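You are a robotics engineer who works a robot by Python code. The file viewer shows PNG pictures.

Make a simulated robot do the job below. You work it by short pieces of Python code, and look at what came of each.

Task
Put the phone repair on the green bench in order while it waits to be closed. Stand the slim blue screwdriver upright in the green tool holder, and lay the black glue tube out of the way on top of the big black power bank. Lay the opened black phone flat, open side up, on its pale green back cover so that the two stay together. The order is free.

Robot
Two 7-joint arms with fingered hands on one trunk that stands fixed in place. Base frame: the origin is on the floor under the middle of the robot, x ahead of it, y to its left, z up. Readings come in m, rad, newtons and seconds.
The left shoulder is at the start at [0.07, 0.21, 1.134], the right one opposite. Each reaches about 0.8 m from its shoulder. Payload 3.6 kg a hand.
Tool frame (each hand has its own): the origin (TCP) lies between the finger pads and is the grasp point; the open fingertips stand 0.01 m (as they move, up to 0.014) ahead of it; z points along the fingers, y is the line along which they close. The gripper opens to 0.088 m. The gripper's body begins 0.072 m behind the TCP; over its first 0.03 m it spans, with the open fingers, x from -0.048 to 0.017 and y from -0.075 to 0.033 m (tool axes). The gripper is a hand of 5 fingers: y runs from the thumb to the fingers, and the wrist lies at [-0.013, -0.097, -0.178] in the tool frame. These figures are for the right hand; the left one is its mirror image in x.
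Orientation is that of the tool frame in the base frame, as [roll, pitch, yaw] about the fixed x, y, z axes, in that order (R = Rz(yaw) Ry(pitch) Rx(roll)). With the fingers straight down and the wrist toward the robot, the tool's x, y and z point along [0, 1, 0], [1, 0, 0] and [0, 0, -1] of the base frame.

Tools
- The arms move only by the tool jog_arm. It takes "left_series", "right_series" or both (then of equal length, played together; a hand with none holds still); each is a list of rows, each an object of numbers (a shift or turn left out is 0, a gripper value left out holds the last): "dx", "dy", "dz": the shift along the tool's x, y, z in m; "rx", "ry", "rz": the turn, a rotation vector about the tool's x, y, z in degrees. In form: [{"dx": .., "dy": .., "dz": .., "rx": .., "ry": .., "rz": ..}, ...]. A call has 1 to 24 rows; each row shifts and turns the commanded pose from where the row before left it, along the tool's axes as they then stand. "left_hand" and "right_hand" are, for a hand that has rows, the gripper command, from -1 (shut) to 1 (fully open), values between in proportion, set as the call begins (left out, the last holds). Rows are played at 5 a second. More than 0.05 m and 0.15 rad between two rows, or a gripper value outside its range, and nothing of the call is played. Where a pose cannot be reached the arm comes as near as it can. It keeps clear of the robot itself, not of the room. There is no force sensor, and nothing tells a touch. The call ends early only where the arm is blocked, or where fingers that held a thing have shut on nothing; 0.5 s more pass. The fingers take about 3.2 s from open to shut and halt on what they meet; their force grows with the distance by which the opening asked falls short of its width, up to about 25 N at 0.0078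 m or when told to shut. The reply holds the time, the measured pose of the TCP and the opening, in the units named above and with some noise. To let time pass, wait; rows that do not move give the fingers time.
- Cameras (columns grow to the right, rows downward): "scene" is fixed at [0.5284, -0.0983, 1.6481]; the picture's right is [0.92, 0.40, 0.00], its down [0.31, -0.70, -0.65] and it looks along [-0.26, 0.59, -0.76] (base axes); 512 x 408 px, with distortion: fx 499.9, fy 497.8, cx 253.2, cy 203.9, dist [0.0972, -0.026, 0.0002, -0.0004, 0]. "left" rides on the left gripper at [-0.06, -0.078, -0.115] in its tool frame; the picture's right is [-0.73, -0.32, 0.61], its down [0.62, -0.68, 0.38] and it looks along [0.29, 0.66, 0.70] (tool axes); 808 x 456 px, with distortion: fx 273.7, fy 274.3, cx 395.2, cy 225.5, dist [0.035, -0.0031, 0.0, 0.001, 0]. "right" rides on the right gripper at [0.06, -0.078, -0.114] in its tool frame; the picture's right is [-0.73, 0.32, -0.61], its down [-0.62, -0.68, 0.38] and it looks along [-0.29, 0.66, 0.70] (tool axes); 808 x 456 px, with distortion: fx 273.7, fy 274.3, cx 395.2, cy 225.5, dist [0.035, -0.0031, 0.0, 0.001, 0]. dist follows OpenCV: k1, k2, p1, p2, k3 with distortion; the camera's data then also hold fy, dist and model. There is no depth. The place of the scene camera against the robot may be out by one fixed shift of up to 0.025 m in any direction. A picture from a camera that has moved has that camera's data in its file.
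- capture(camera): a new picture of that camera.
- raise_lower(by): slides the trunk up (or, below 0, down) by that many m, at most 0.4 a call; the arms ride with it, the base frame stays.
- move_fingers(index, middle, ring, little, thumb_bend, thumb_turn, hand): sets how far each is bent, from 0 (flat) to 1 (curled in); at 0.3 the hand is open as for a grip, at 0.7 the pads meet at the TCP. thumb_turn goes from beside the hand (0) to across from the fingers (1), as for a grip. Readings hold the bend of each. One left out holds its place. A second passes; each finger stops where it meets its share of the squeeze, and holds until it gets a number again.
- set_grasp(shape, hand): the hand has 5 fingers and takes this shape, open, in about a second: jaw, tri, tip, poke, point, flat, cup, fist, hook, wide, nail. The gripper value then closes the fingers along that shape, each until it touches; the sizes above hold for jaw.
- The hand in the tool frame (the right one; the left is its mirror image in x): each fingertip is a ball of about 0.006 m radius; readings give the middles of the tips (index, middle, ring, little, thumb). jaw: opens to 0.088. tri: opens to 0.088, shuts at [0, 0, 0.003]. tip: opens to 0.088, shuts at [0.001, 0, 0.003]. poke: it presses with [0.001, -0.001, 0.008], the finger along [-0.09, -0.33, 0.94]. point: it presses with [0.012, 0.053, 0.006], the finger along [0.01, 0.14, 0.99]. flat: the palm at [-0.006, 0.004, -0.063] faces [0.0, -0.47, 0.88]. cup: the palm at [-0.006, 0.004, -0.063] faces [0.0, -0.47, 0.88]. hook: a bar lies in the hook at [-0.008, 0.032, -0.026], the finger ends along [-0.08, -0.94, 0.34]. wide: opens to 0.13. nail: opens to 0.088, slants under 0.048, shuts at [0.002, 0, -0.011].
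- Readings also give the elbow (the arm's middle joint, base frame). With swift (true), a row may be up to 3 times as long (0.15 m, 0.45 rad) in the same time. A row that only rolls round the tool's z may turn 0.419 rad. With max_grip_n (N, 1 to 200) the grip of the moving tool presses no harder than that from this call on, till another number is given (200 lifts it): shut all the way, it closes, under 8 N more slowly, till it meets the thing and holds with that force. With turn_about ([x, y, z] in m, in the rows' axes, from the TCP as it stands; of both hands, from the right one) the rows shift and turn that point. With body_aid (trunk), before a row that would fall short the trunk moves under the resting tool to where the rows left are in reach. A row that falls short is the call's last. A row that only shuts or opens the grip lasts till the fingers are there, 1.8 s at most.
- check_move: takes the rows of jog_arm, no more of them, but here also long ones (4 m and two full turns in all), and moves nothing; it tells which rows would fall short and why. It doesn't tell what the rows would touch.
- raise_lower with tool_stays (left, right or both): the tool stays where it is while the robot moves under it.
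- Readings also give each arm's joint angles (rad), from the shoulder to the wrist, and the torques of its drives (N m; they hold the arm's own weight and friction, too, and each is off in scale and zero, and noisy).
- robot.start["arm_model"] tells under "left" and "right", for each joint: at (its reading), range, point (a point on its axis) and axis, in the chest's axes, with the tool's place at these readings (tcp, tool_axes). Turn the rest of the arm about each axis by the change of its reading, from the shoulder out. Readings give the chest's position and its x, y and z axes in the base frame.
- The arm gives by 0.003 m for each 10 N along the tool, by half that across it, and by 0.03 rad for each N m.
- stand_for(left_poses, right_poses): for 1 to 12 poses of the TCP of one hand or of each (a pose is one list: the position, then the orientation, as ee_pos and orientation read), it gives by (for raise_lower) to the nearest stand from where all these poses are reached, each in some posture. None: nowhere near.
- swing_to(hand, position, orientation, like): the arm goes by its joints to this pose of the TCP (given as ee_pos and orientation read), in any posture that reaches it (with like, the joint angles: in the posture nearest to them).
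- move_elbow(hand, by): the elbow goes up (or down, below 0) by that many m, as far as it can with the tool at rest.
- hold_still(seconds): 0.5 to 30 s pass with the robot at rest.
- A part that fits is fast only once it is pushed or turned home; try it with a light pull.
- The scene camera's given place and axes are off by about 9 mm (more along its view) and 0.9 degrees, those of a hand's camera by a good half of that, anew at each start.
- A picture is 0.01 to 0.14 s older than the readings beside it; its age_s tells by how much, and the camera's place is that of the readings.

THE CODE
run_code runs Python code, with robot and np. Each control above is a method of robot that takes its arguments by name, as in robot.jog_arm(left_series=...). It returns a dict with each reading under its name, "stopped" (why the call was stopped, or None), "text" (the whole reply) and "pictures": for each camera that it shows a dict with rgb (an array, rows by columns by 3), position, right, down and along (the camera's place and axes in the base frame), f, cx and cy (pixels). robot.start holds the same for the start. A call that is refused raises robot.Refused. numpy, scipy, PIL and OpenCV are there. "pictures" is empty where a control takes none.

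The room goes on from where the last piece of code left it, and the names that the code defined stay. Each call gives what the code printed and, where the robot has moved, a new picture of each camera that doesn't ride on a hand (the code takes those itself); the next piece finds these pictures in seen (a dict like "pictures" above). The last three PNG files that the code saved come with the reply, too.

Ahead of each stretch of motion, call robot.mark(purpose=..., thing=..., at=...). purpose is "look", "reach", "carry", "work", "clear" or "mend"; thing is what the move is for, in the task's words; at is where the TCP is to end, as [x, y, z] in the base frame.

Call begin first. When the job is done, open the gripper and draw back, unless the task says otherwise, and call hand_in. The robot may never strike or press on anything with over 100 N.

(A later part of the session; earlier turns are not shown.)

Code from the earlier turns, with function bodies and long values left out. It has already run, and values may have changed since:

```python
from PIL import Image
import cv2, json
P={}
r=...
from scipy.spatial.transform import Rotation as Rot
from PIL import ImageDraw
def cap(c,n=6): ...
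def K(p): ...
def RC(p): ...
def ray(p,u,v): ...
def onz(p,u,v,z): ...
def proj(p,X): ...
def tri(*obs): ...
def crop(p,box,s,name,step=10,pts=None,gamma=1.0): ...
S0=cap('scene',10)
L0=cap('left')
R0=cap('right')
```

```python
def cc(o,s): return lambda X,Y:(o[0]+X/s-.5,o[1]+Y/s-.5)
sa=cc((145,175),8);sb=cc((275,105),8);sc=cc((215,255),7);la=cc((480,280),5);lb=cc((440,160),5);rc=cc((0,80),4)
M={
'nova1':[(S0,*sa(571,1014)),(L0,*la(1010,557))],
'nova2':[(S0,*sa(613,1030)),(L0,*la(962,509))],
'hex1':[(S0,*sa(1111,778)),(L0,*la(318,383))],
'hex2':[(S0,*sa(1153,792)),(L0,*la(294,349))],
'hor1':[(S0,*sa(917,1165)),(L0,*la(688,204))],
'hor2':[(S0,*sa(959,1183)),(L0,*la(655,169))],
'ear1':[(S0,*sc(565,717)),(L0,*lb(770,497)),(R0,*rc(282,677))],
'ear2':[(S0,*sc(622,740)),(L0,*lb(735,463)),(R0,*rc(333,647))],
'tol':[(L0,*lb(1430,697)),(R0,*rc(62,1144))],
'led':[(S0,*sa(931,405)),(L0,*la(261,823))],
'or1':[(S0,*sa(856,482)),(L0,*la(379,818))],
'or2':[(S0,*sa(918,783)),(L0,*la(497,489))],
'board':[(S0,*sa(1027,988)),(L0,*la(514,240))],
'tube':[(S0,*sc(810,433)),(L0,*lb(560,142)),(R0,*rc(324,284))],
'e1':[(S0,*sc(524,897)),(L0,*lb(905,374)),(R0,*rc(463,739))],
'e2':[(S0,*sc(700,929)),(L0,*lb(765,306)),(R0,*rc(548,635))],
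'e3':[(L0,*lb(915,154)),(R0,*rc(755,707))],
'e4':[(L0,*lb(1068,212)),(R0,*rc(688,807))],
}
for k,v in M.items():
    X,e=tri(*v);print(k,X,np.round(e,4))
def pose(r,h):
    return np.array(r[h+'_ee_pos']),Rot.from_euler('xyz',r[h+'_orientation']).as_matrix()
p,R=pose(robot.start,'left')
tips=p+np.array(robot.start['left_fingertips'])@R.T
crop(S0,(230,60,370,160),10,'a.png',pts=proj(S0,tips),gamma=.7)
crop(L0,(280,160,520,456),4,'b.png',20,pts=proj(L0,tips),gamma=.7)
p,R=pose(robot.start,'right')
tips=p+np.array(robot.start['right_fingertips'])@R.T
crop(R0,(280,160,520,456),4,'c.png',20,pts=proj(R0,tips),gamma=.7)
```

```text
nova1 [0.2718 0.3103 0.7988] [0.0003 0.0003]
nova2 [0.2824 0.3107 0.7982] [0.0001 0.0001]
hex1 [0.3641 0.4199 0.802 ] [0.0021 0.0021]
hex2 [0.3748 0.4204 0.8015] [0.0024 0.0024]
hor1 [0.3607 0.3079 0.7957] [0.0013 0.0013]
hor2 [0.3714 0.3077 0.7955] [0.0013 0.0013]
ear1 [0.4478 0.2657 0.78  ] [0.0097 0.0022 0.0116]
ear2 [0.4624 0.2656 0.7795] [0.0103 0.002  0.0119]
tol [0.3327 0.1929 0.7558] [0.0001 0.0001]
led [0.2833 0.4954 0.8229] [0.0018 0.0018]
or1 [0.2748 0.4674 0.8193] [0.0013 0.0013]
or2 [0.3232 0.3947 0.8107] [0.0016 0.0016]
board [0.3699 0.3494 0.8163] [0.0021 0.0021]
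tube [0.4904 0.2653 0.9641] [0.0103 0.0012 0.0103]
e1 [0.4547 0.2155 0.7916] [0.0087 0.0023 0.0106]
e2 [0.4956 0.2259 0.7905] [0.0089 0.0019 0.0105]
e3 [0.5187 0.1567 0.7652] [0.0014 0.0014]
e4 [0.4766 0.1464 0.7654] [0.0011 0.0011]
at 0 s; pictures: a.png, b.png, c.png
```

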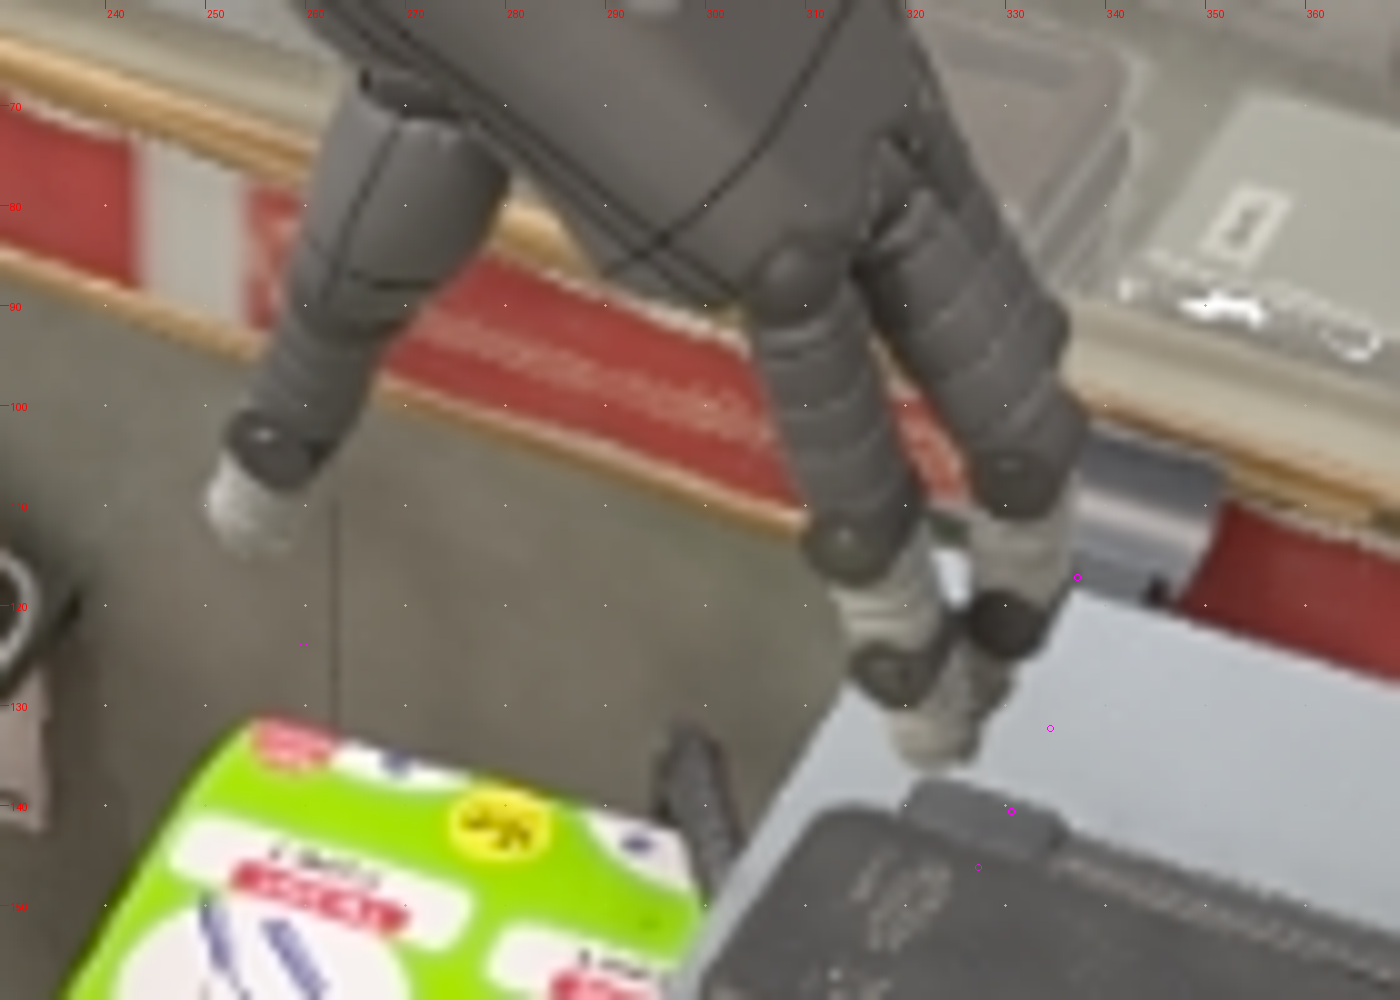

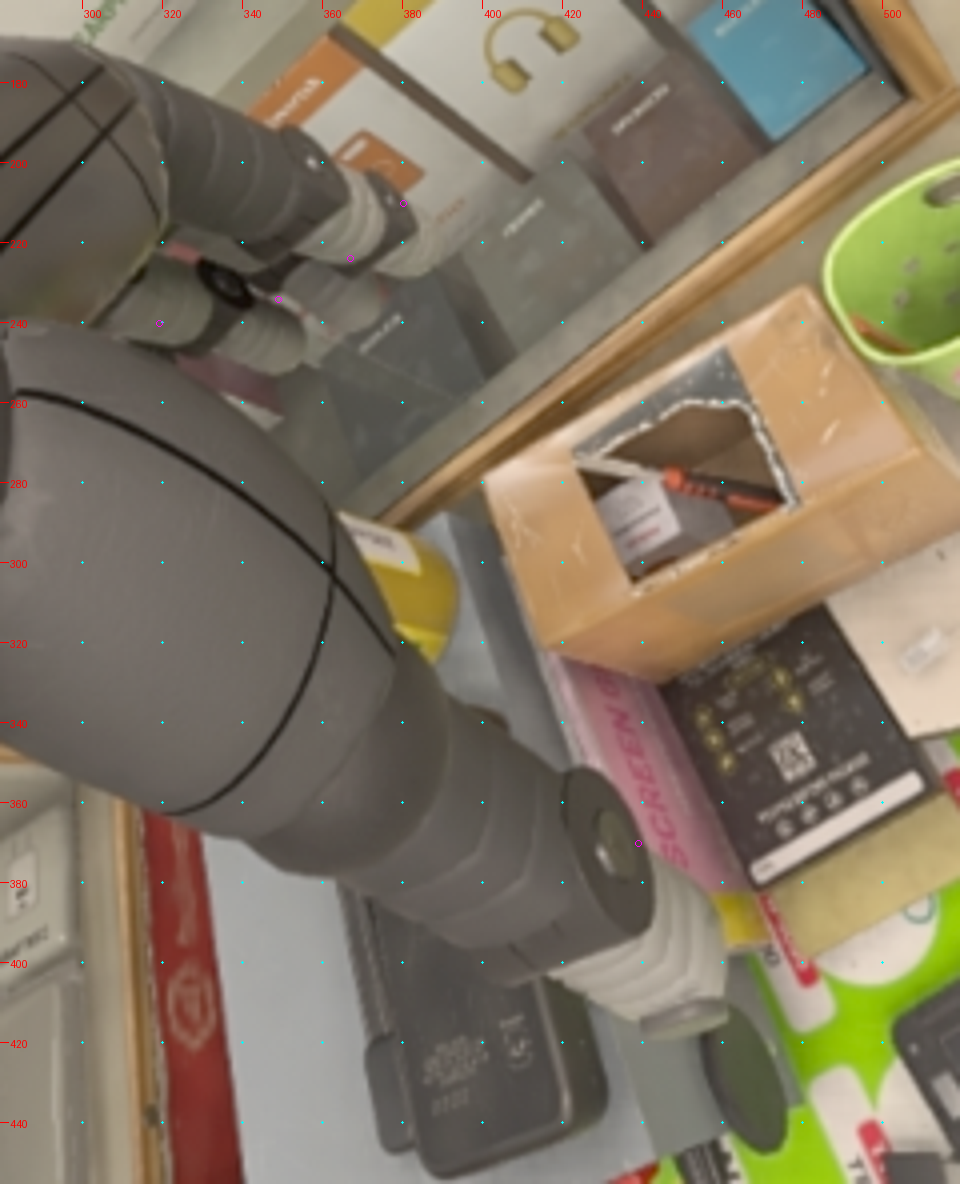

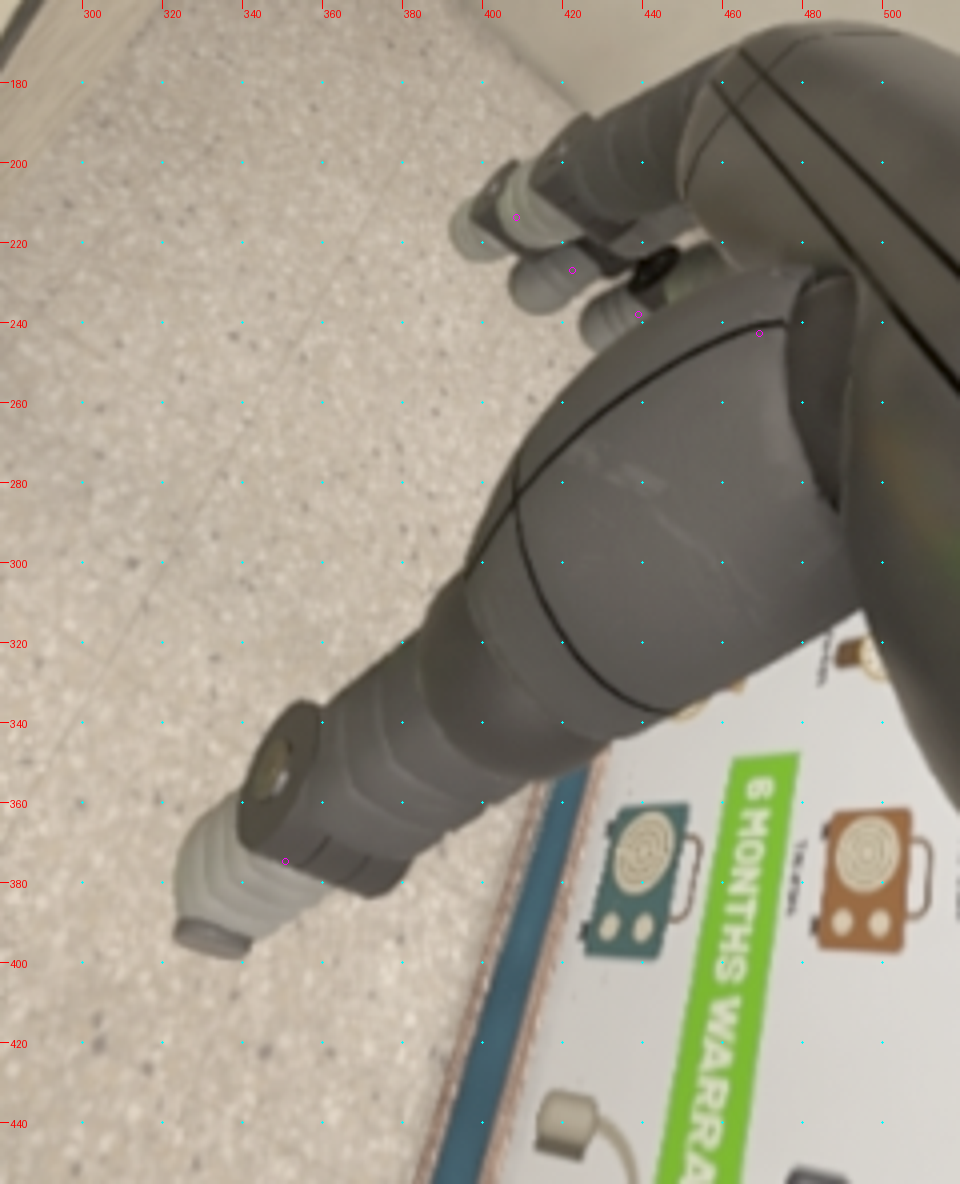

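```python
from scipy.optimize import least_squares
S0['cam']='scene';L0['cam']='left';R0['cam']='right'
def avgread(n=10):
    rs=[robot.capture(camera='scene') for i in range(n)]
    return rs
rr=robot.capture(camera='left'); print(rr.keys())
CAM=['scene','left','right']
def fix(p,th=None):
    th=TH if th is None else th
    i=CAM.index(p['cam']);t=th[6*i:6*i+3];w=th[6*i+3:6*i+6]
    R=RC(p);U,_,Vt=np.linalg.svd(R);R=U@Vt
    q=dict(p);q['position']=np.array(p['position'])+R@t
    R2=R@Rot.from_rotvec(w).as_matrix();q['right'],q['down'],q['along']=R2.T
    return q
pl,Rl=pose(robot.start,'left');pr,Rr=pose(robot.start,'right')
TR=np.array([[0.005, 0.049, 0.002], [-0.009, 0.05, 0.003], [-0.023, 0.05, 0], [-0.036, 0.048, -0.016], [0, -0.05, 0.001]]);TL=TR*[-1,1,1]
tl=pl+TL@Rl.T;tr=pr+TR@Rr.T
f1=cc((280,160),4);f2=cc((230,60),10)
KN=[(L0,*f1(405,250),tl[0],2),(L0,*f1(352,300),tl[1],2),(L0,*f1(272,342),tl[2],2),(L0,*f1(665,960),tl[4],6),
(R0,*f1(480,230),tr[0],2),(R0,*f1(542,282),tr[1],2),(R0,*f1(612,322),tr[2],2),(R0,*f1(232,885),tr[4],6),
(S0,*f2(250,510),tl[4],1.5),(S0,*f2(933,728),tl[0],1.5)]
PLANE=set(['nova1','nova2','hex1','hex2','hor1','hor2','ear1','ear2','tol'])
def BA(M,KN,PLANE,verbose=True):
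    names=list(M)
    x0=np.concatenate([np.zeros(18),[0.78]]+[tri(*M[k])[0] for k in names])
    sig=np.array([.013,.013,.016,.01,.01,.01]+[.004,.004,.006,.006,.006,.006]*2)
    def res(x):
        th=x[:18];out=[th/sig];cache={}
        def F(p):
            if id(p) not in cache: cache[id(p)]=fix(p,th)
            return cache[id(p)]
        for i,k in enumerate(names):
            X=x[19+3*i:22+3*i]
            for p,u,v in M[k]: out.append((proj(F(p),X)[0]-[u,v])/.5)
            if k in PLANE: out.append([(X[2]-x[18])/.0005])
        for p,u,v,X,s in KN: out.append((proj(F(p),X)[0]-[u,v])/s)
        return np.concatenate(out)
    s=least_squares(res,x0,x_scale=.01,loss='soft_l1',f_scale=2)
    C=np.linalg.inv(s.jac.T@s.jac);sd=np.sqrt(np.diag(C))
    if verbose:
        print('cost',s.cost,len(s.fun)-len(x0));print(s.x[:18].reshape(3,6));print(sd[:18].reshape(3,6));print('z',s.x[18],sd[18])
        for i,k in enumerate(names): print(k,s.x[19+3*i:22+3*i],sd[19+3*i:22+3*i])
        print(s.fun[-2*len(KN):].reshape(-1,2).T)
    return s.x[:18],s.x[18]
TH,Z0=BA(M,KN,PLANE)
```

```text
dict_keys(['stopped', 'text', 'taken', 'pictures'])
cost 10.077387666064972 56
[[ 0.0011  0.0103 -0.0008 -0.0127  0.0069  0.0052]
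 [-0.0013 -0.0068  0.0073 -0.0009  0.004   0.0041]
 [ 0.0057 -0.0011 -0.0007  0.0078 -0.0005  0.0081]]
[[0.0041 0.0041 0.0065 0.0052 0.0053 0.0047]
 [0.0011 0.0011 0.0022 0.0048 0.0047 0.0042]
 [0.0011 0.0012 0.0023 0.0051 0.0045 0.0039]]
z 0.7612743799492615 0.007900290438654886
nova1 [0.278  0.3076 0.7613] [0.0021 0.0021 0.0079]
nova2 [0.2892 0.3078 0.7613] [0.0021 0.0021 0.0079]
hex1 [0.3755 0.4234 0.7613] [0.0022 0.0033 0.0079]
hex2 [0.3867 0.4236 0.7613] [0.0022 0.0034 0.0079]
hor1 [0.3712 0.304  0.7613] [0.0021 0.0021 0.0079]
hor2 [0.3824 0.3038 0.7613] [0.0022 0.0021 0.0079]
ear1 [0.4593 0.2637 0.7612] [0.0027 0.0019 0.0079]
ear2 [0.4742 0.2633 0.7612] [0.0028 0.0019 0.0079]
tol [0.339  0.1938 0.7614] [0.0021 0.0018 0.0079]
led [0.2889 0.51   0.7697] [0.0022 0.0052 0.0099]
or1 [0.2799 0.4788 0.7683] [0.0023 0.0045 0.0096]
or2 [0.332  0.3971 0.7695] [0.002  0.0031 0.0084]
board [0.381  0.3477 0.7811] [0.0021 0.0024 0.0077]
tube [0.5016 0.2622 0.9542] [0.0023 0.0014 0.0043]
e1 [0.4662 0.2122 0.7724] [0.0027 0.0017 0.0078]
e2 [0.5081 0.2227 0.7721] [0.0031 0.0018 0.0078]
e3 [0.5239 0.1575 0.7702] [0.0033 0.0018 0.0082]
e4 [0.4821 0.1473 0.77  ] [0.0029 0.0018 0.0081]
[[ 0.0931 -0.6265  0.4552 -0.2468  0.3837 -0.1642 -0.2839  0.2999  0.6417 -0.1863]
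 [-0.5288 -0.2205  0.2716 -0.5746  0.3046  0.048   0.4466 -0.436  -0.3658 -0.2775]]
at 0 s; pictures: none, as the robot has not moved
```

```python
def ortho(p,z,xr,yr,res,name,step=.02,gamma=1,pts=None):
    p=fix(p)
    xs=np.arange(xr[0],xr[1],res);ys=np.arange(yr[1],yr[0],-res)
    X,Y=np.meshgrid(xs,ys);Pw=np.stack([X,Y,np.full_like(X,z)],-1).reshape(-1,3)
    c=(Pw-p['position'])@RC(p);x=c[:,0]/c[:,2];y=c[:,1]/c[:,2];r2=x*x+y*y;k1,k2,p1,p2,_=p['dist']
    f=1+k1*r2+k2*r2*r2;u=p['f']*(x*f+2*p1*x*y+p2*(r2+2*x*x))+p['cx'];v=p['fy']*(y*f+p1*(r2+2*y*y)+2*p2*x*y)+p['cy']
    u[(c[:,2]<=0)|(r2>5)]=-10
    a=cv2.remap(p['rgb'],u.reshape(X.shape).astype(np.float32),v.reshape(X.shape).astype(np.float32),cv2.INTER_CUBIC)
    if name is None: return a
    b=(255*(a/255.)**gamma).astype(np.uint8)
    im=Image.fromarray(b);d=ImageDraw.Draw(im)
    gx=np.arange(np.ceil(xr[0]/step-1e-6)*step,xr[1],step);gy=np.arange(np.ceil(yr[0]/step-1e-6)*step,yr[1],step)
    for x in gx:
        d.text(((x-xr[0])/res-10,2),'%.2f'%x,fill='red')
        for y in gy:
            U=(x-xr[0])/res;V=(yr[1]-y)/res;d.ellipse([U-1,V-1,U+1,V+1],fill='cyan')
    for y in gy: d.text((2,(yr[1]-y)/res-5),'%.2f'%y,fill='red')
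    if pts is not None:
        for q in pts:
            U=(q[0]-xr[0])/res;V=(yr[1]-q[1])/res;d.ellipse([U-3,V-3,U+3,V+3],outline='magenta')
    im.save(name);return a
ortho(S0,Z0,(.08,.64),(.14,.82),.0005,'a.png');
crop(L0,(340,220,580,456),6,'b.png',20,gamma=.7)
crop(S0,(290,190,420,300),10,'c.png',10,gamma=.8)
```

```text
at 0 s; pictures: a.png, b.png, c.png
```

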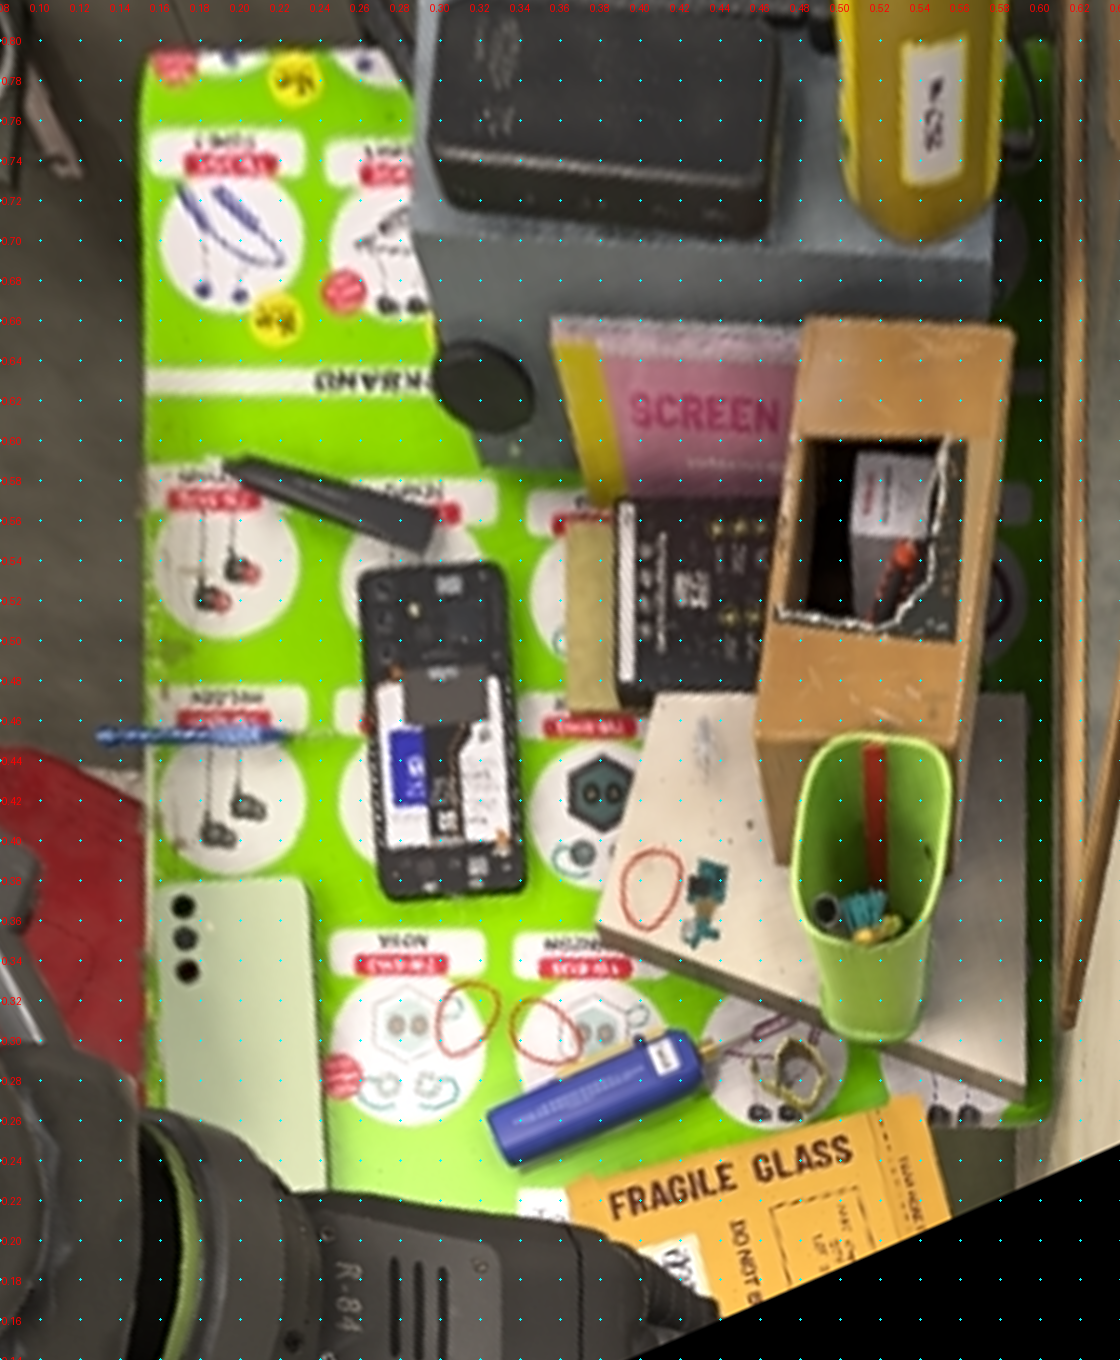

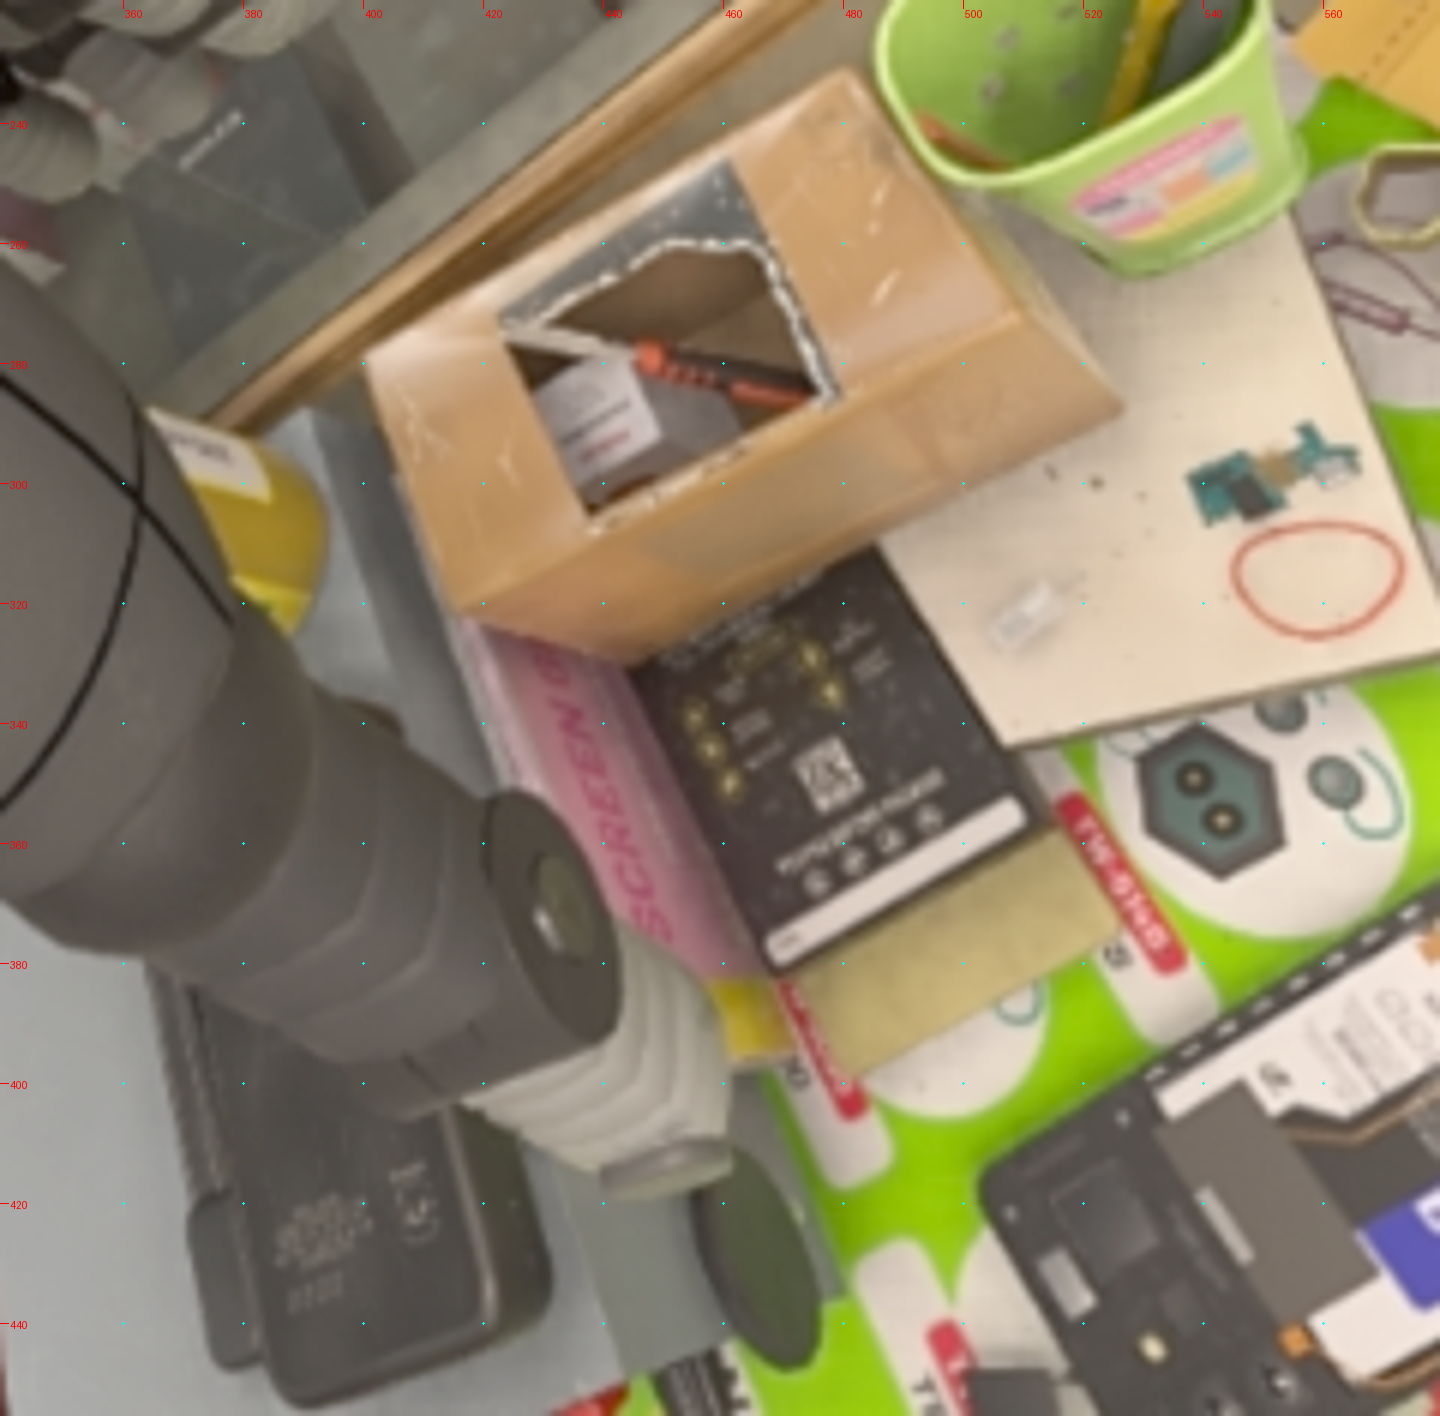

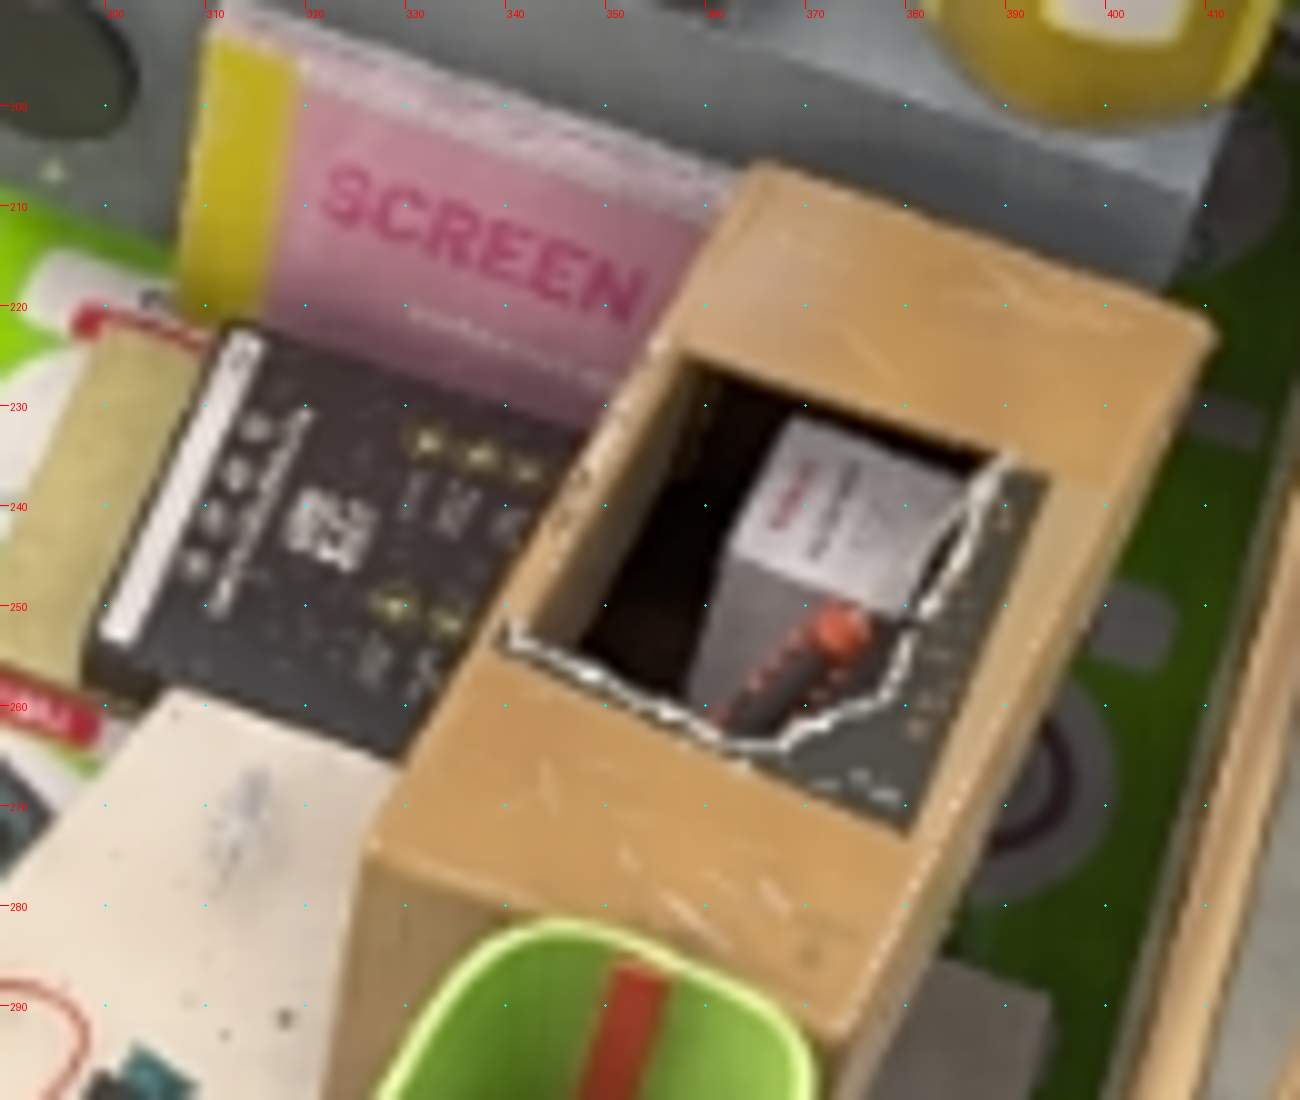

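```python
l3=cc((340,220),6);s4=cc((290,190),10)
M.update({
'box1':[(S0,*s4(372,848)),(L0,*l3(1018,308))],
'box2':[(S0,*s4(755,160)),(L0,*l3(452,610))],
'box3':[(S0,*s4(1216,322)),(L0,*l3(364,356))],
'boxw':[(S0,*s4(906,834)),(L0,*l3(728,160))],
'qr':[(S0,*s4(332,528)),(L0,*l3(828,773))],
'spot':[(S0,*s4(286,1018)),(L0,*l3(1097,483))],
'pb1':[(S0,*sb(322,430)),(L0,*l3(415,1212))],
'pb2':[(S0,*sb(365,358)),(L0,*l3(320,1240))],
'brush':[(S0,*sc(862,502)),(L0,*lb(548,80)),(R0,*rc(440,280))],
})
TH,Z0=BA(M,KN,PLANE)
Sf,Lf,Rf=fix(S0),fix(L0),fix(R0)
# holder rim: for scene rim points find the height that falls on the rim in the left picture
rimS=[sc(*q) for q in [(915,192),(865,208),(820,265),(785,330),(762,400),(780,465),(830,508),(900,528),(965,522),(1015,478),(1055,400),(1085,330),(1088,280),(1040,240),(975,207)]]
rimL=np.array([lb(*q) for q in [(233,345),(245,300),(290,255),(350,215),(420,193),(470,200),(515,225),(545,270),(552,305),(535,345),(480,385),(420,420),(360,448),(310,452),(275,430),(248,390),(233,345)]])
rl=np.concatenate([np.linspace(a,b,20) for a,b in zip(rimL[:-1],rimL[1:])])
for q in rimS:
    zs=np.arange(.83,.93,.001);d=np.array([np.min(np.linalg.norm(rl-proj(Lf,onz(Sf,*q,z)),axis=1)) for z in zs])
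    idx=[i for i in range(1,len(zs)-1) if d[i]<d[i-1] and d[i]<d[i+1] and d[i]<2]
    print([onz(Sf,*q,zs[i]) for i in idx])
print('base',[onz(Sf,*sc(*q),.781) for q in [(748,620),(810,675),(880,697),(925,675),(975,570)]],onz(Lf,*l3(1135,277),.781),onz(Lf,*l3(1305,170),.781))
```

```text
cost 13.134409718667497 67
[[ 0.0032  0.0088 -0.0008 -0.0145  0.0045  0.006 ]
 [-0.0008 -0.0071  0.006  -0.0017  0.0024  0.0054]
 [ 0.0055 -0.001  -0.0012  0.008   0.      0.0065]]
[[0.0038 0.0037 0.006  0.0046 0.0051 0.0045]
 [0.0011 0.0011 0.002  0.0046 0.0044 0.0038]
 [0.0011 0.0011 0.0022 0.005  0.0044 0.0036]]
z 0.7595826992625462 0.00719585659172902
nova1 [0.277  0.3078 0.7596] [0.002  0.0019 0.0072]
nova2 [0.2883 0.308  0.7596] [0.002  0.0019 0.0072]
hex1 [0.375  0.424  0.7596] [0.0021 0.0031 0.0072]
hex2 [0.3862 0.4242 0.7596] [0.0022 0.0031 0.0072]
hor1 [0.3706 0.3042 0.7596] [0.002  0.0019 0.0072]
hor2 [0.3819 0.304  0.7596] [0.0021 0.002  0.0072]
ear1 [0.459  0.2638 0.7596] [0.0026 0.0018 0.0072]
ear2 [0.474  0.2635 0.7595] [0.0027 0.0018 0.0072]
tol [0.3384 0.1936 0.7597] [0.002  0.0017 0.0072]
led [0.2878 0.5117 0.7663] [0.0021 0.0045 0.0087]
or1 [0.2788 0.4803 0.7651] [0.0021 0.004  0.0084]
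or2 [0.3312 0.3978 0.7673] [0.0019 0.0028 0.0076]
board [0.3805 0.3481 0.7794] [0.002  0.0022 0.0071]
tube [0.5012 0.2622 0.954 ] [0.0023 0.0014 0.0041]
e1 [0.4659 0.2122 0.7712] [0.0026 0.0017 0.0072]
e2 [0.5079 0.2227 0.7709] [0.0029 0.0017 0.0073]
e3 [0.5237 0.1574 0.769 ] [0.0032 0.0018 0.0076]
e4 [0.4818 0.1471 0.7688] [0.0028 0.0018 0.0075]
box1 [0.4693 0.3724 0.8879] [0.0023 0.0021 0.005 ]
box2 [0.4893 0.5506 0.8886] [0.0027 0.004  0.0053]
box3 [0.5785 0.5476 0.8853] [0.0036 0.0041 0.0054]
boxw [0.5532 0.4124 0.887 ] [0.0031 0.0026 0.0051]
qr [0.4285 0.5092 0.7832] [0.0025 0.0042 0.0075]
spot [0.4565 0.3945 0.7835] [0.0025 0.0027 0.007 ]
pb1 [0.3643 0.6057 0.9171] [0.0019 0.005  0.0057]
pb2 [0.3678 0.6286 0.924 ] [0.002  0.0053 0.0056]
brush [0.5175 0.2521 0.954 ] [0.0024 0.0014 0.0041]
[[-0.0037 -0.6491  0.5127 -0.433   0.4452 -0.1344 -0.286   0.3389  0.3985 -0.434 ]
 [-0.4324 -0.1698  0.2882 -0.8826  0.2955  0.0361  0.4358 -0.567  -0.2949 -0.2181]]
[array([0.5034, 0.3632, 0.899 ])]
[array([0.4936, 0.3547, 0.898 ])]
[array([0.4882, 0.3359, 0.897 ])]
[array([0.4859, 0.3159, 0.897 ])]
[array([0.4864, 0.2969, 0.896 ]), array([0.488 , 0.2835, 0.921 ])]
[array([0.4948, 0.2881, 0.886 ]), array([0.4953, 0.2829, 0.896 ])]
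[array([0.5074, 0.3008, 0.85  ]), array([0.509 , 0.2773, 0.896 ])]
[array([0.525, 0.277, 0.9  ])]
[array([0.5379, 0.2832, 0.902 ])]
[array([0.5453, 0.2955, 0.907 ])]
[array([0.5484, 0.3151, 0.912 ])]
[array([0.5513, 0.3671, 0.859 ]), array([0.5502, 0.3371, 0.909 ])]
[array([0.5478, 0.3601, 0.893 ])]
[array([0.5345, 0.363 , 0.898 ])]
[array([0.5178, 0.3655, 0.898 ])]
base [array([0.4949, 0.2979, 0.781 ]), array([0.5139, 0.2902, 0.781 ]), array([0.5318, 0.2918, 0.781 ]), array([0.5406, 0.302 , 0.781 ]), array([0.5445, 0.3345, 0.781 ])] [0.5004 0.3493 0.781 ] [0.499  0.2939 0.781 ]
at 0 s; pictures: none, as the robot has not moved
```

```python
AM=robot.start['arm_model']['left']
q0=np.array(AM['at']);QR=np.array(AM['range']);PT=np.array(AM['point']);AX=np.array(AM['axis']);AX/=np.linalg.norm(AX,axis=1)[:,None]
CH=np.array(robot.start['chest position'])
def FK(q,ch):
    R=np.eye(3);t=np.array(ch,float);pts=[];axs=[]
    for i in range(7):
        pts.append(R@PT[i]+t);axs.append(R@AX[i])
        Ri=Rot.from_rotvec(AX[i]*(q[i]-q0[i])).as_matrix()
        t=t+R@(PT[i]-Ri@PT[i]);R=R@Ri
    return R@np.array(AM['tcp'])+t,R@np.array(AM['tool_axes']).T,np.array(pts),np.array(axs)
def IK(p,R,q,ch,it=60):
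    q=np.array(q,float)
    for k in range(it):
        pp,RR,pts,axs=FK(q,ch)
        e=np.concatenate([p-pp,.3*Rot.from_matrix(R@RR.T).as_rotvec()])
        if np.linalg.norm(e)<1e-5:break
        J=np.vstack([np.cross(axs,pp-pts).T,.3*axs.T])
        dq=J.T@np.linalg.solve(J@J.T+1e-4*np.eye(6),e)
        lock=((q+dq)<QR[:,0])|((q+dq)>QR[:,1])
        if lock.any():
            J[:,lock]=0;dq=J.T@np.linalg.solve(J@J.T+1e-4*np.eye(6),e)
        q=np.clip(q+dq*min(1,.3/max(1e-9,abs(dq).max())),QR[:,0],QR[:,1])
    return q,np.linalg.norm(e)
def Ryz(y,z):
    z=np.array(z,float);z/=np.linalg.norm(z);y=np.array(y,float);y-=z*(y@z);y/=np.linalg.norm(y)
    return np.array([np.cross(y,z),y,z]).T
from scipy.spatial.transform import Slerp
def line(a,b,n):
    s=Slerp([0,1],Rot.from_matrix([a[1],b[1]]))
    return [(np.array(a[0])+(np.array(b[0])-a[0])*t,s(t).as_matrix()) for t in np.linspace(0,1,n+1)[1:]]
c45=np.sqrt(.5)
a=np.radians(50)
Rpick=Ryz([0,1,0],[np.sin(a),0,-np.cos(a)])
def Rrel(gdeg):
    g=np.array([np.cos(np.radians(gdeg)),np.sin(np.radians(gdeg)),0]);return Ryz(np.cross(g,[0,0,1]),g*np.cos(a)+[0,0,-np.sin(a)])
def Rdown(yd): return Ryz([np.cos(np.radians(yd)),np.sin(np.radians(yd)),0],[0,0,-1])
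keys=[(pl,Rl),([.13,.45,.85],Rpick),([.14,.45,.765],Rpick),([.16,.45,.9],Rpick),([.51,.335,1.05],Rrel(65)),([.51,.335,.90],Rrel(65)),([.47,.335,1.0],Rrel(65)),([.24,.57,.86],Rdown(72)),([.24,.57,.77],Rdown(72)),([.24,.57,.97],Rdown(72)),([.40,.62,.93],Rdown(80)),([.3,.45,.95],Rdown(4)),([.3,.45,.77],Rdown(4)),([.2,.3,.81],Rdown(4)),([.2,.3,.772],Rdown(4)),([.25,.33,.92],Rdown(4))]
for up in [0,.1,.15,.2]:
    ch=CH+[0,0,up];q=q0.copy();print('up',up)
    for A,B in zip(keys[:-1],keys[1:]):
        em=0
        for p,R in line(A,B,15):
            q,e=IK(p,R,q,ch);em=max(em,e)
        print(B[0],np.round(q,2),round(em,3),'elbow',np.round(FK(q,ch)[2][3],2))
print(robot.stand_for(left_poses=[list(map(float,p))+list(map(float,Rot.from_matrix(R).as_euler('xyz'))) for p,R in keys[2:3]+keys[4:15]])['text'])
print('cabinet',onz(Sf,385/3,625/3,0),onz(Sf,430/3,580/3,0),onz(Sf,455/3,650/3,0),'shelf',[onz(Sf,500/3,360/3,z) for z in (.7,.8)],[onz(Sf,712/3,345/3,z) for z in (.7,.8)],'stool',[onz(Sf,480/3,660/3,z) for z in (.4,.5,.6)])
```

```text
up 0
[0.13, 0.45, 0.85] [ 1.39  2.47 -2.51  2.45 -0.59 -0.83  3.  ] 0.08 elbow [-0.16  0.41  1.15]
[0.14, 0.45, 0.765] [ 1.4   2.47 -2.51  2.4  -0.53 -0.72  3.  ] 0.077 elbow [-0.16  0.41  1.15]
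[0.16, 0.45, 0.9] [ 1.36  2.47 -2.39  2.51 -0.53 -0.83  3.  ] 0.072 elbow [-0.16  0.42  1.16]
[0.51, 0.335, 1.05] [ 2.12  1.26 -1.97  2.21  0.9  -1.27  0.37] 0.106 elbow [0.18 0.49 1.19]
[0.51, 0.335, 0.9] [ 1.79  1.22 -2.14  2.18  0.43 -1.11  0.71] 0.0 elbow [0.2  0.49 1.15]
[0.47, 0.335, 1.0] [ 2.04  1.38 -2.03  2.38  0.73 -1.28  0.47] 0.0 elbow [0.15 0.51 1.16]
[0.24, 0.57, 0.86] [ 1.78  2.23 -2.02  2.23  0.65 -1.3   1.45] 0.0 elbow [-0.09  0.47  1.09]
[0.24, 0.57, 0.77] [ 1.86  2.15 -2.38  2.08  0.43 -1.12  1.64] 0.0 elbow [-0.07  0.48  1.07]
[0.24, 0.57, 0.97] [ 1.47  2.23 -1.47  2.29  1.   -1.4   1.38] 0.0 elbow [-0.09  0.47  1.15]
[0.4, 0.62, 0.93] [ 1.05  1.64 -1.17  1.71  0.94 -1.41  1.56] 0.0 elbow [0.08 0.52 1.14]
[0.3, 0.45, 0.95] [ 1.01  2.25 -1.31  2.37  1.45 -0.57  0.37] 0.0 elbow [-0.07  0.47  1.23]
[0.3, 0.45, 0.77] [ 1.36  1.93 -2.14  2.15  0.46 -0.39  0.99] 0.0 elbow [-0.02  0.51  1.14]
[0.2, 0.3, 0.81] [ 1.73  2.48 -2.57  2.49  0.54 -0.53  0.44] 0.063 elbow [-0.15  0.41  1.07]
[0.2, 0.3, 0.772] [ 1.72  2.48 -2.57  2.49  0.54 -0.55  0.43] 0.062 elbow [-0.16  0.41  1.07]
[0.25, 0.33, 0.92] [ 2.33  2.48 -2.12  2.49  1.23 -1.39  0.14] 0.079 elbow [-0.08  0.42  0.97]
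up 0.1
[0.13, 0.45, 0.85] [ 1.33  2.55 -2.47  2.34 -0.71 -0.54  3.  ] 0.09 elbow [-0.17  0.4   1.27]
[0.14, 0.45, 0.765] [ 1.56  2.55 -2.47  2.17 -0.25 -0.4   2.7 ] 0.145 elbow [-0.17  0.4   1.21]
[0.16, 0.45, 0.9] [ 1.4   2.55 -2.47  2.46 -0.57 -0.71  3.  ] 0.139 elbow [-0.17  0.4   1.25]
[0.51, 0.335, 1.05] [ 1.31  1.29 -1.42  2.22  0.57 -1.26  0.42] 0.043 elbow [0.18 0.5  1.21]
[0.51, 0.335, 0.9] [ 1.02  1.17 -1.58  2.02  0.14 -1.07  0.7 ] 0.0 elbow [0.2  0.48 1.16]
[0.47, 0.335, 1.0] [ 1.17  1.36 -1.49  2.33  0.37 -1.22  0.56] 0.0 elbow [0.16 0.5  1.2 ]
[0.24, 0.57, 0.86] [ 0.93  1.87 -1.85  2.06  0.39 -0.92  2.18] 0.0 elbow [0.02 0.51 1.26]
[0.24, 0.57, 0.77] [ 0.88  1.59 -2.03  1.81  0.21 -0.85  2.49] 0.0 elbow [0.08 0.52 1.21]
[0.24, 0.57, 0.97] [ 0.95  2.13 -1.55  2.24  0.72 -1.    1.84] 0.0 elbow [-0.04  0.49  1.32]
[0.4, 0.62, 0.93] [ 0.99  1.56 -1.39  1.62  0.84 -1.2   1.74] 0.0 elbow [0.1  0.52 1.22]
[0.3, 0.45, 0.95] [ 0.75  2.07 -1.48  2.3   0.64 -0.32  1.05] 0.0 elbow [-0.01  0.49  1.32]
[0.3, 0.45, 0.77] [ 1.41  1.57 -2.55  1.88 -0.56 -0.41  2.15] 0.0 elbow [0.08 0.52 1.21]
[0.2, 0.3, 0.81] [ 1.09  1.48 -2.57  2.42 -0.62 -1.08  2.06] 0.0 elbow [0.1  0.51 1.19]
[0.2, 0.3, 0.772] [ 1.01  1.31 -2.55  2.29 -0.64 -1.14  2.21] 0.0 elbow [0.14 0.5  1.16]
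[0.25, 0.33, 0.92] [ 1.87  2.28 -2.49  2.49  0.59 -0.76  0.6 ] 0.041 elbow [-0.1   0.46  1.16]
up 0.15
[0.13, 0.45, 0.85] [ 1.49  2.54 -2.53  2.21 -0.61 -0.46  3.  ] 0.11 elbow [-0.17  0.4   1.28]
[0.14, 0.45, 0.765] [ 1.7   2.54 -2.53  2.03 -0.11 -0.32  2.51] 0.166 elbow [-0.17  0.4   1.23]
[0.16, 0.45, 0.9] [ 1.48  2.54 -2.53  2.33 -0.62 -0.59  3.  ] 0.16 elbow [-0.17  0.4   1.28]
[0.51, 0.335, 1.05] [ 2.08  1.11 -2.51  2.18  0.42 -1.04  0.88] 0.117 elbow [0.21 0.48 1.34]
[0.51, 0.335, 0.9] [ 1.59  0.91 -2.46  1.9   0.03 -1.    1.27] 0.0 elbow [0.27 0.44 1.26]
[0.47, 0.335, 1.0] [ 1.93  1.16 -2.54  2.25  0.2  -1.1   1.01] 0.0 elbow [0.21 0.48 1.31]
[0.24, 0.57, 0.86] [ 1.7   1.87 -2.56  1.93  0.3  -0.95  2.07] 0.0 elbow [-0.    0.51  1.25]
[0.24, 0.57, 0.77] [ 1.21  1.36 -2.56  1.64  0.14 -0.79  2.8 ] 0.0 elbow [0.14 0.51 1.23]
[0.24, 0.57, 0.97] [ 1.39  2.08 -1.97  2.18  0.57 -1.08  1.77] 0.0 elbow [-0.05  0.49  1.29]
[0.4, 0.62, 0.93] [ 1.44  1.47 -2.02  1.54  0.83 -1.06  1.86] 0.0 elbow [0.12 0.51 1.26]
[0.3, 0.45, 0.95] [ 1.19  1.97 -1.92  2.22  0.58 -0.4   0.94] 0.0 elbow [-0.02  0.5   1.31]
[0.3, 0.45, 0.77] [ 1.2   1.34 -2.54  1.71 -0.81 -0.55  2.58] 0.0 elbow [0.14 0.5  1.23]
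[0.2, 0.3, 0.81] [ 0.99  1.26 -2.56  2.24 -0.65 -1.16  2.26] 0.0 elbow [0.15 0.5  1.2 ]
[0.2, 0.3, 0.772] [ 0.9   1.13 -2.53  2.1  -0.64 -1.18  2.37] 0.0 elbow [0.17 0.48 1.17]
[0.25, 0.33, 0.92] [ 1.27  1.82 -2.33  2.5  -0.18 -0.77  1.59] 0.005 elbow [0.01 0.51 1.28]
up 0.2
[0.13, 0.45, 0.85] [ 1.43  2.41 -2.56  2.15 -0.66 -0.49  3.  ] 0.144 elbow [-0.15  0.43  1.34]
[0.14, 0.45, 0.765] [ 1.61  2.41 -2.56  2.02 -0.21 -0.38  2.74] 0.206 elbow [-0.15  0.43  1.3 ]
[0.16, 0.45, 0.9] [ 1.51  2.41 -2.56  2.26 -0.5  -0.64  3.  ] 0.198 elbow [-0.15  0.43  1.32]
[0.51, 0.335, 1.05] [ 1.92  1.05 -2.51  2.11  0.27 -1.02  1.03] 0.131 elbow [0.24 0.47 1.37]
[0.51, 0.335, 0.9] [ 1.44  0.83 -2.45  1.75 -0.05 -0.98  1.39] 0.0 elbow [0.29 0.42 1.28]
[0.47, 0.335, 1.0] [ 1.76  1.07 -2.53  2.15  0.06 -1.09  1.16] 0.0 elbow [0.23 0.47 1.34]
[0.24, 0.57, 0.86] [ 1.35  1.55 -2.53  1.78  0.19 -0.84  2.54] 0.0 elbow [0.09 0.52 1.31]
[0.24, 0.57, 0.77] [ 0.98  1.17 -2.49  1.44  0.12 -0.74  3.  ] 0.0 elbow [0.17 0.49 1.24]
[0.24, 0.57, 0.97] [ 1.38  1.96 -2.14  2.08  0.43 -1.    1.95] 0.0 elbow [-0.02  0.5   1.34]
[0.4, 0.62, 0.93] [ 1.41  1.36 -2.17  1.42  0.82 -0.92  1.99] 0.0 elbow [0.15 0.51 1.3 ]
[0.3, 0.45, 0.95] [ 1.27  1.86 -2.14  2.11  0.21 -0.35  1.28] 0.0 elbow [0.01 0.51 1.34]
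[0.3, 0.45, 0.77] [ 1.    1.15 -2.5   1.51 -0.89 -0.63  2.82] 0.0 elbow [0.18 0.48 1.24]
[0.2, 0.3, 0.81] [ 0.89  1.08 -2.54  2.05 -0.64 -1.19  2.41] 0.0 elbow [0.18 0.47 1.22]
[0.2, 0.3, 0.772] [ 0.8   0.97 -2.5   1.89 -0.63 -1.18  2.5 ] 0.0 elbow [0.19 0.45 1.19]
[0.25, 0.33, 0.92] [ 1.3   1.62 -2.52  2.37 -0.4  -0.84  1.87] 0.0 elbow [0.07 0.52 1.31]
by: 0.1
cabinet [-0.4747  0.9117  0.    ] [-0.4611  1.0086 -0.    ] [-0.3624  0.9112  0.    ] shelf [array([-0.1197,  0.7976,  0.7   ]), array([-0.0503,  0.7021,  0.8   ])] [array([0.0542, 0.8968, 0.7   ]), array([0.1051, 0.7907, 0.8   ])] stool [array([-0.1134,  0.6628,  0.4   ]), array([-0.0613,  0.6011,  0.5   ]), array([-0.0092,  0.5395,  0.6   ])]
at 0 s; pictures: scene
```

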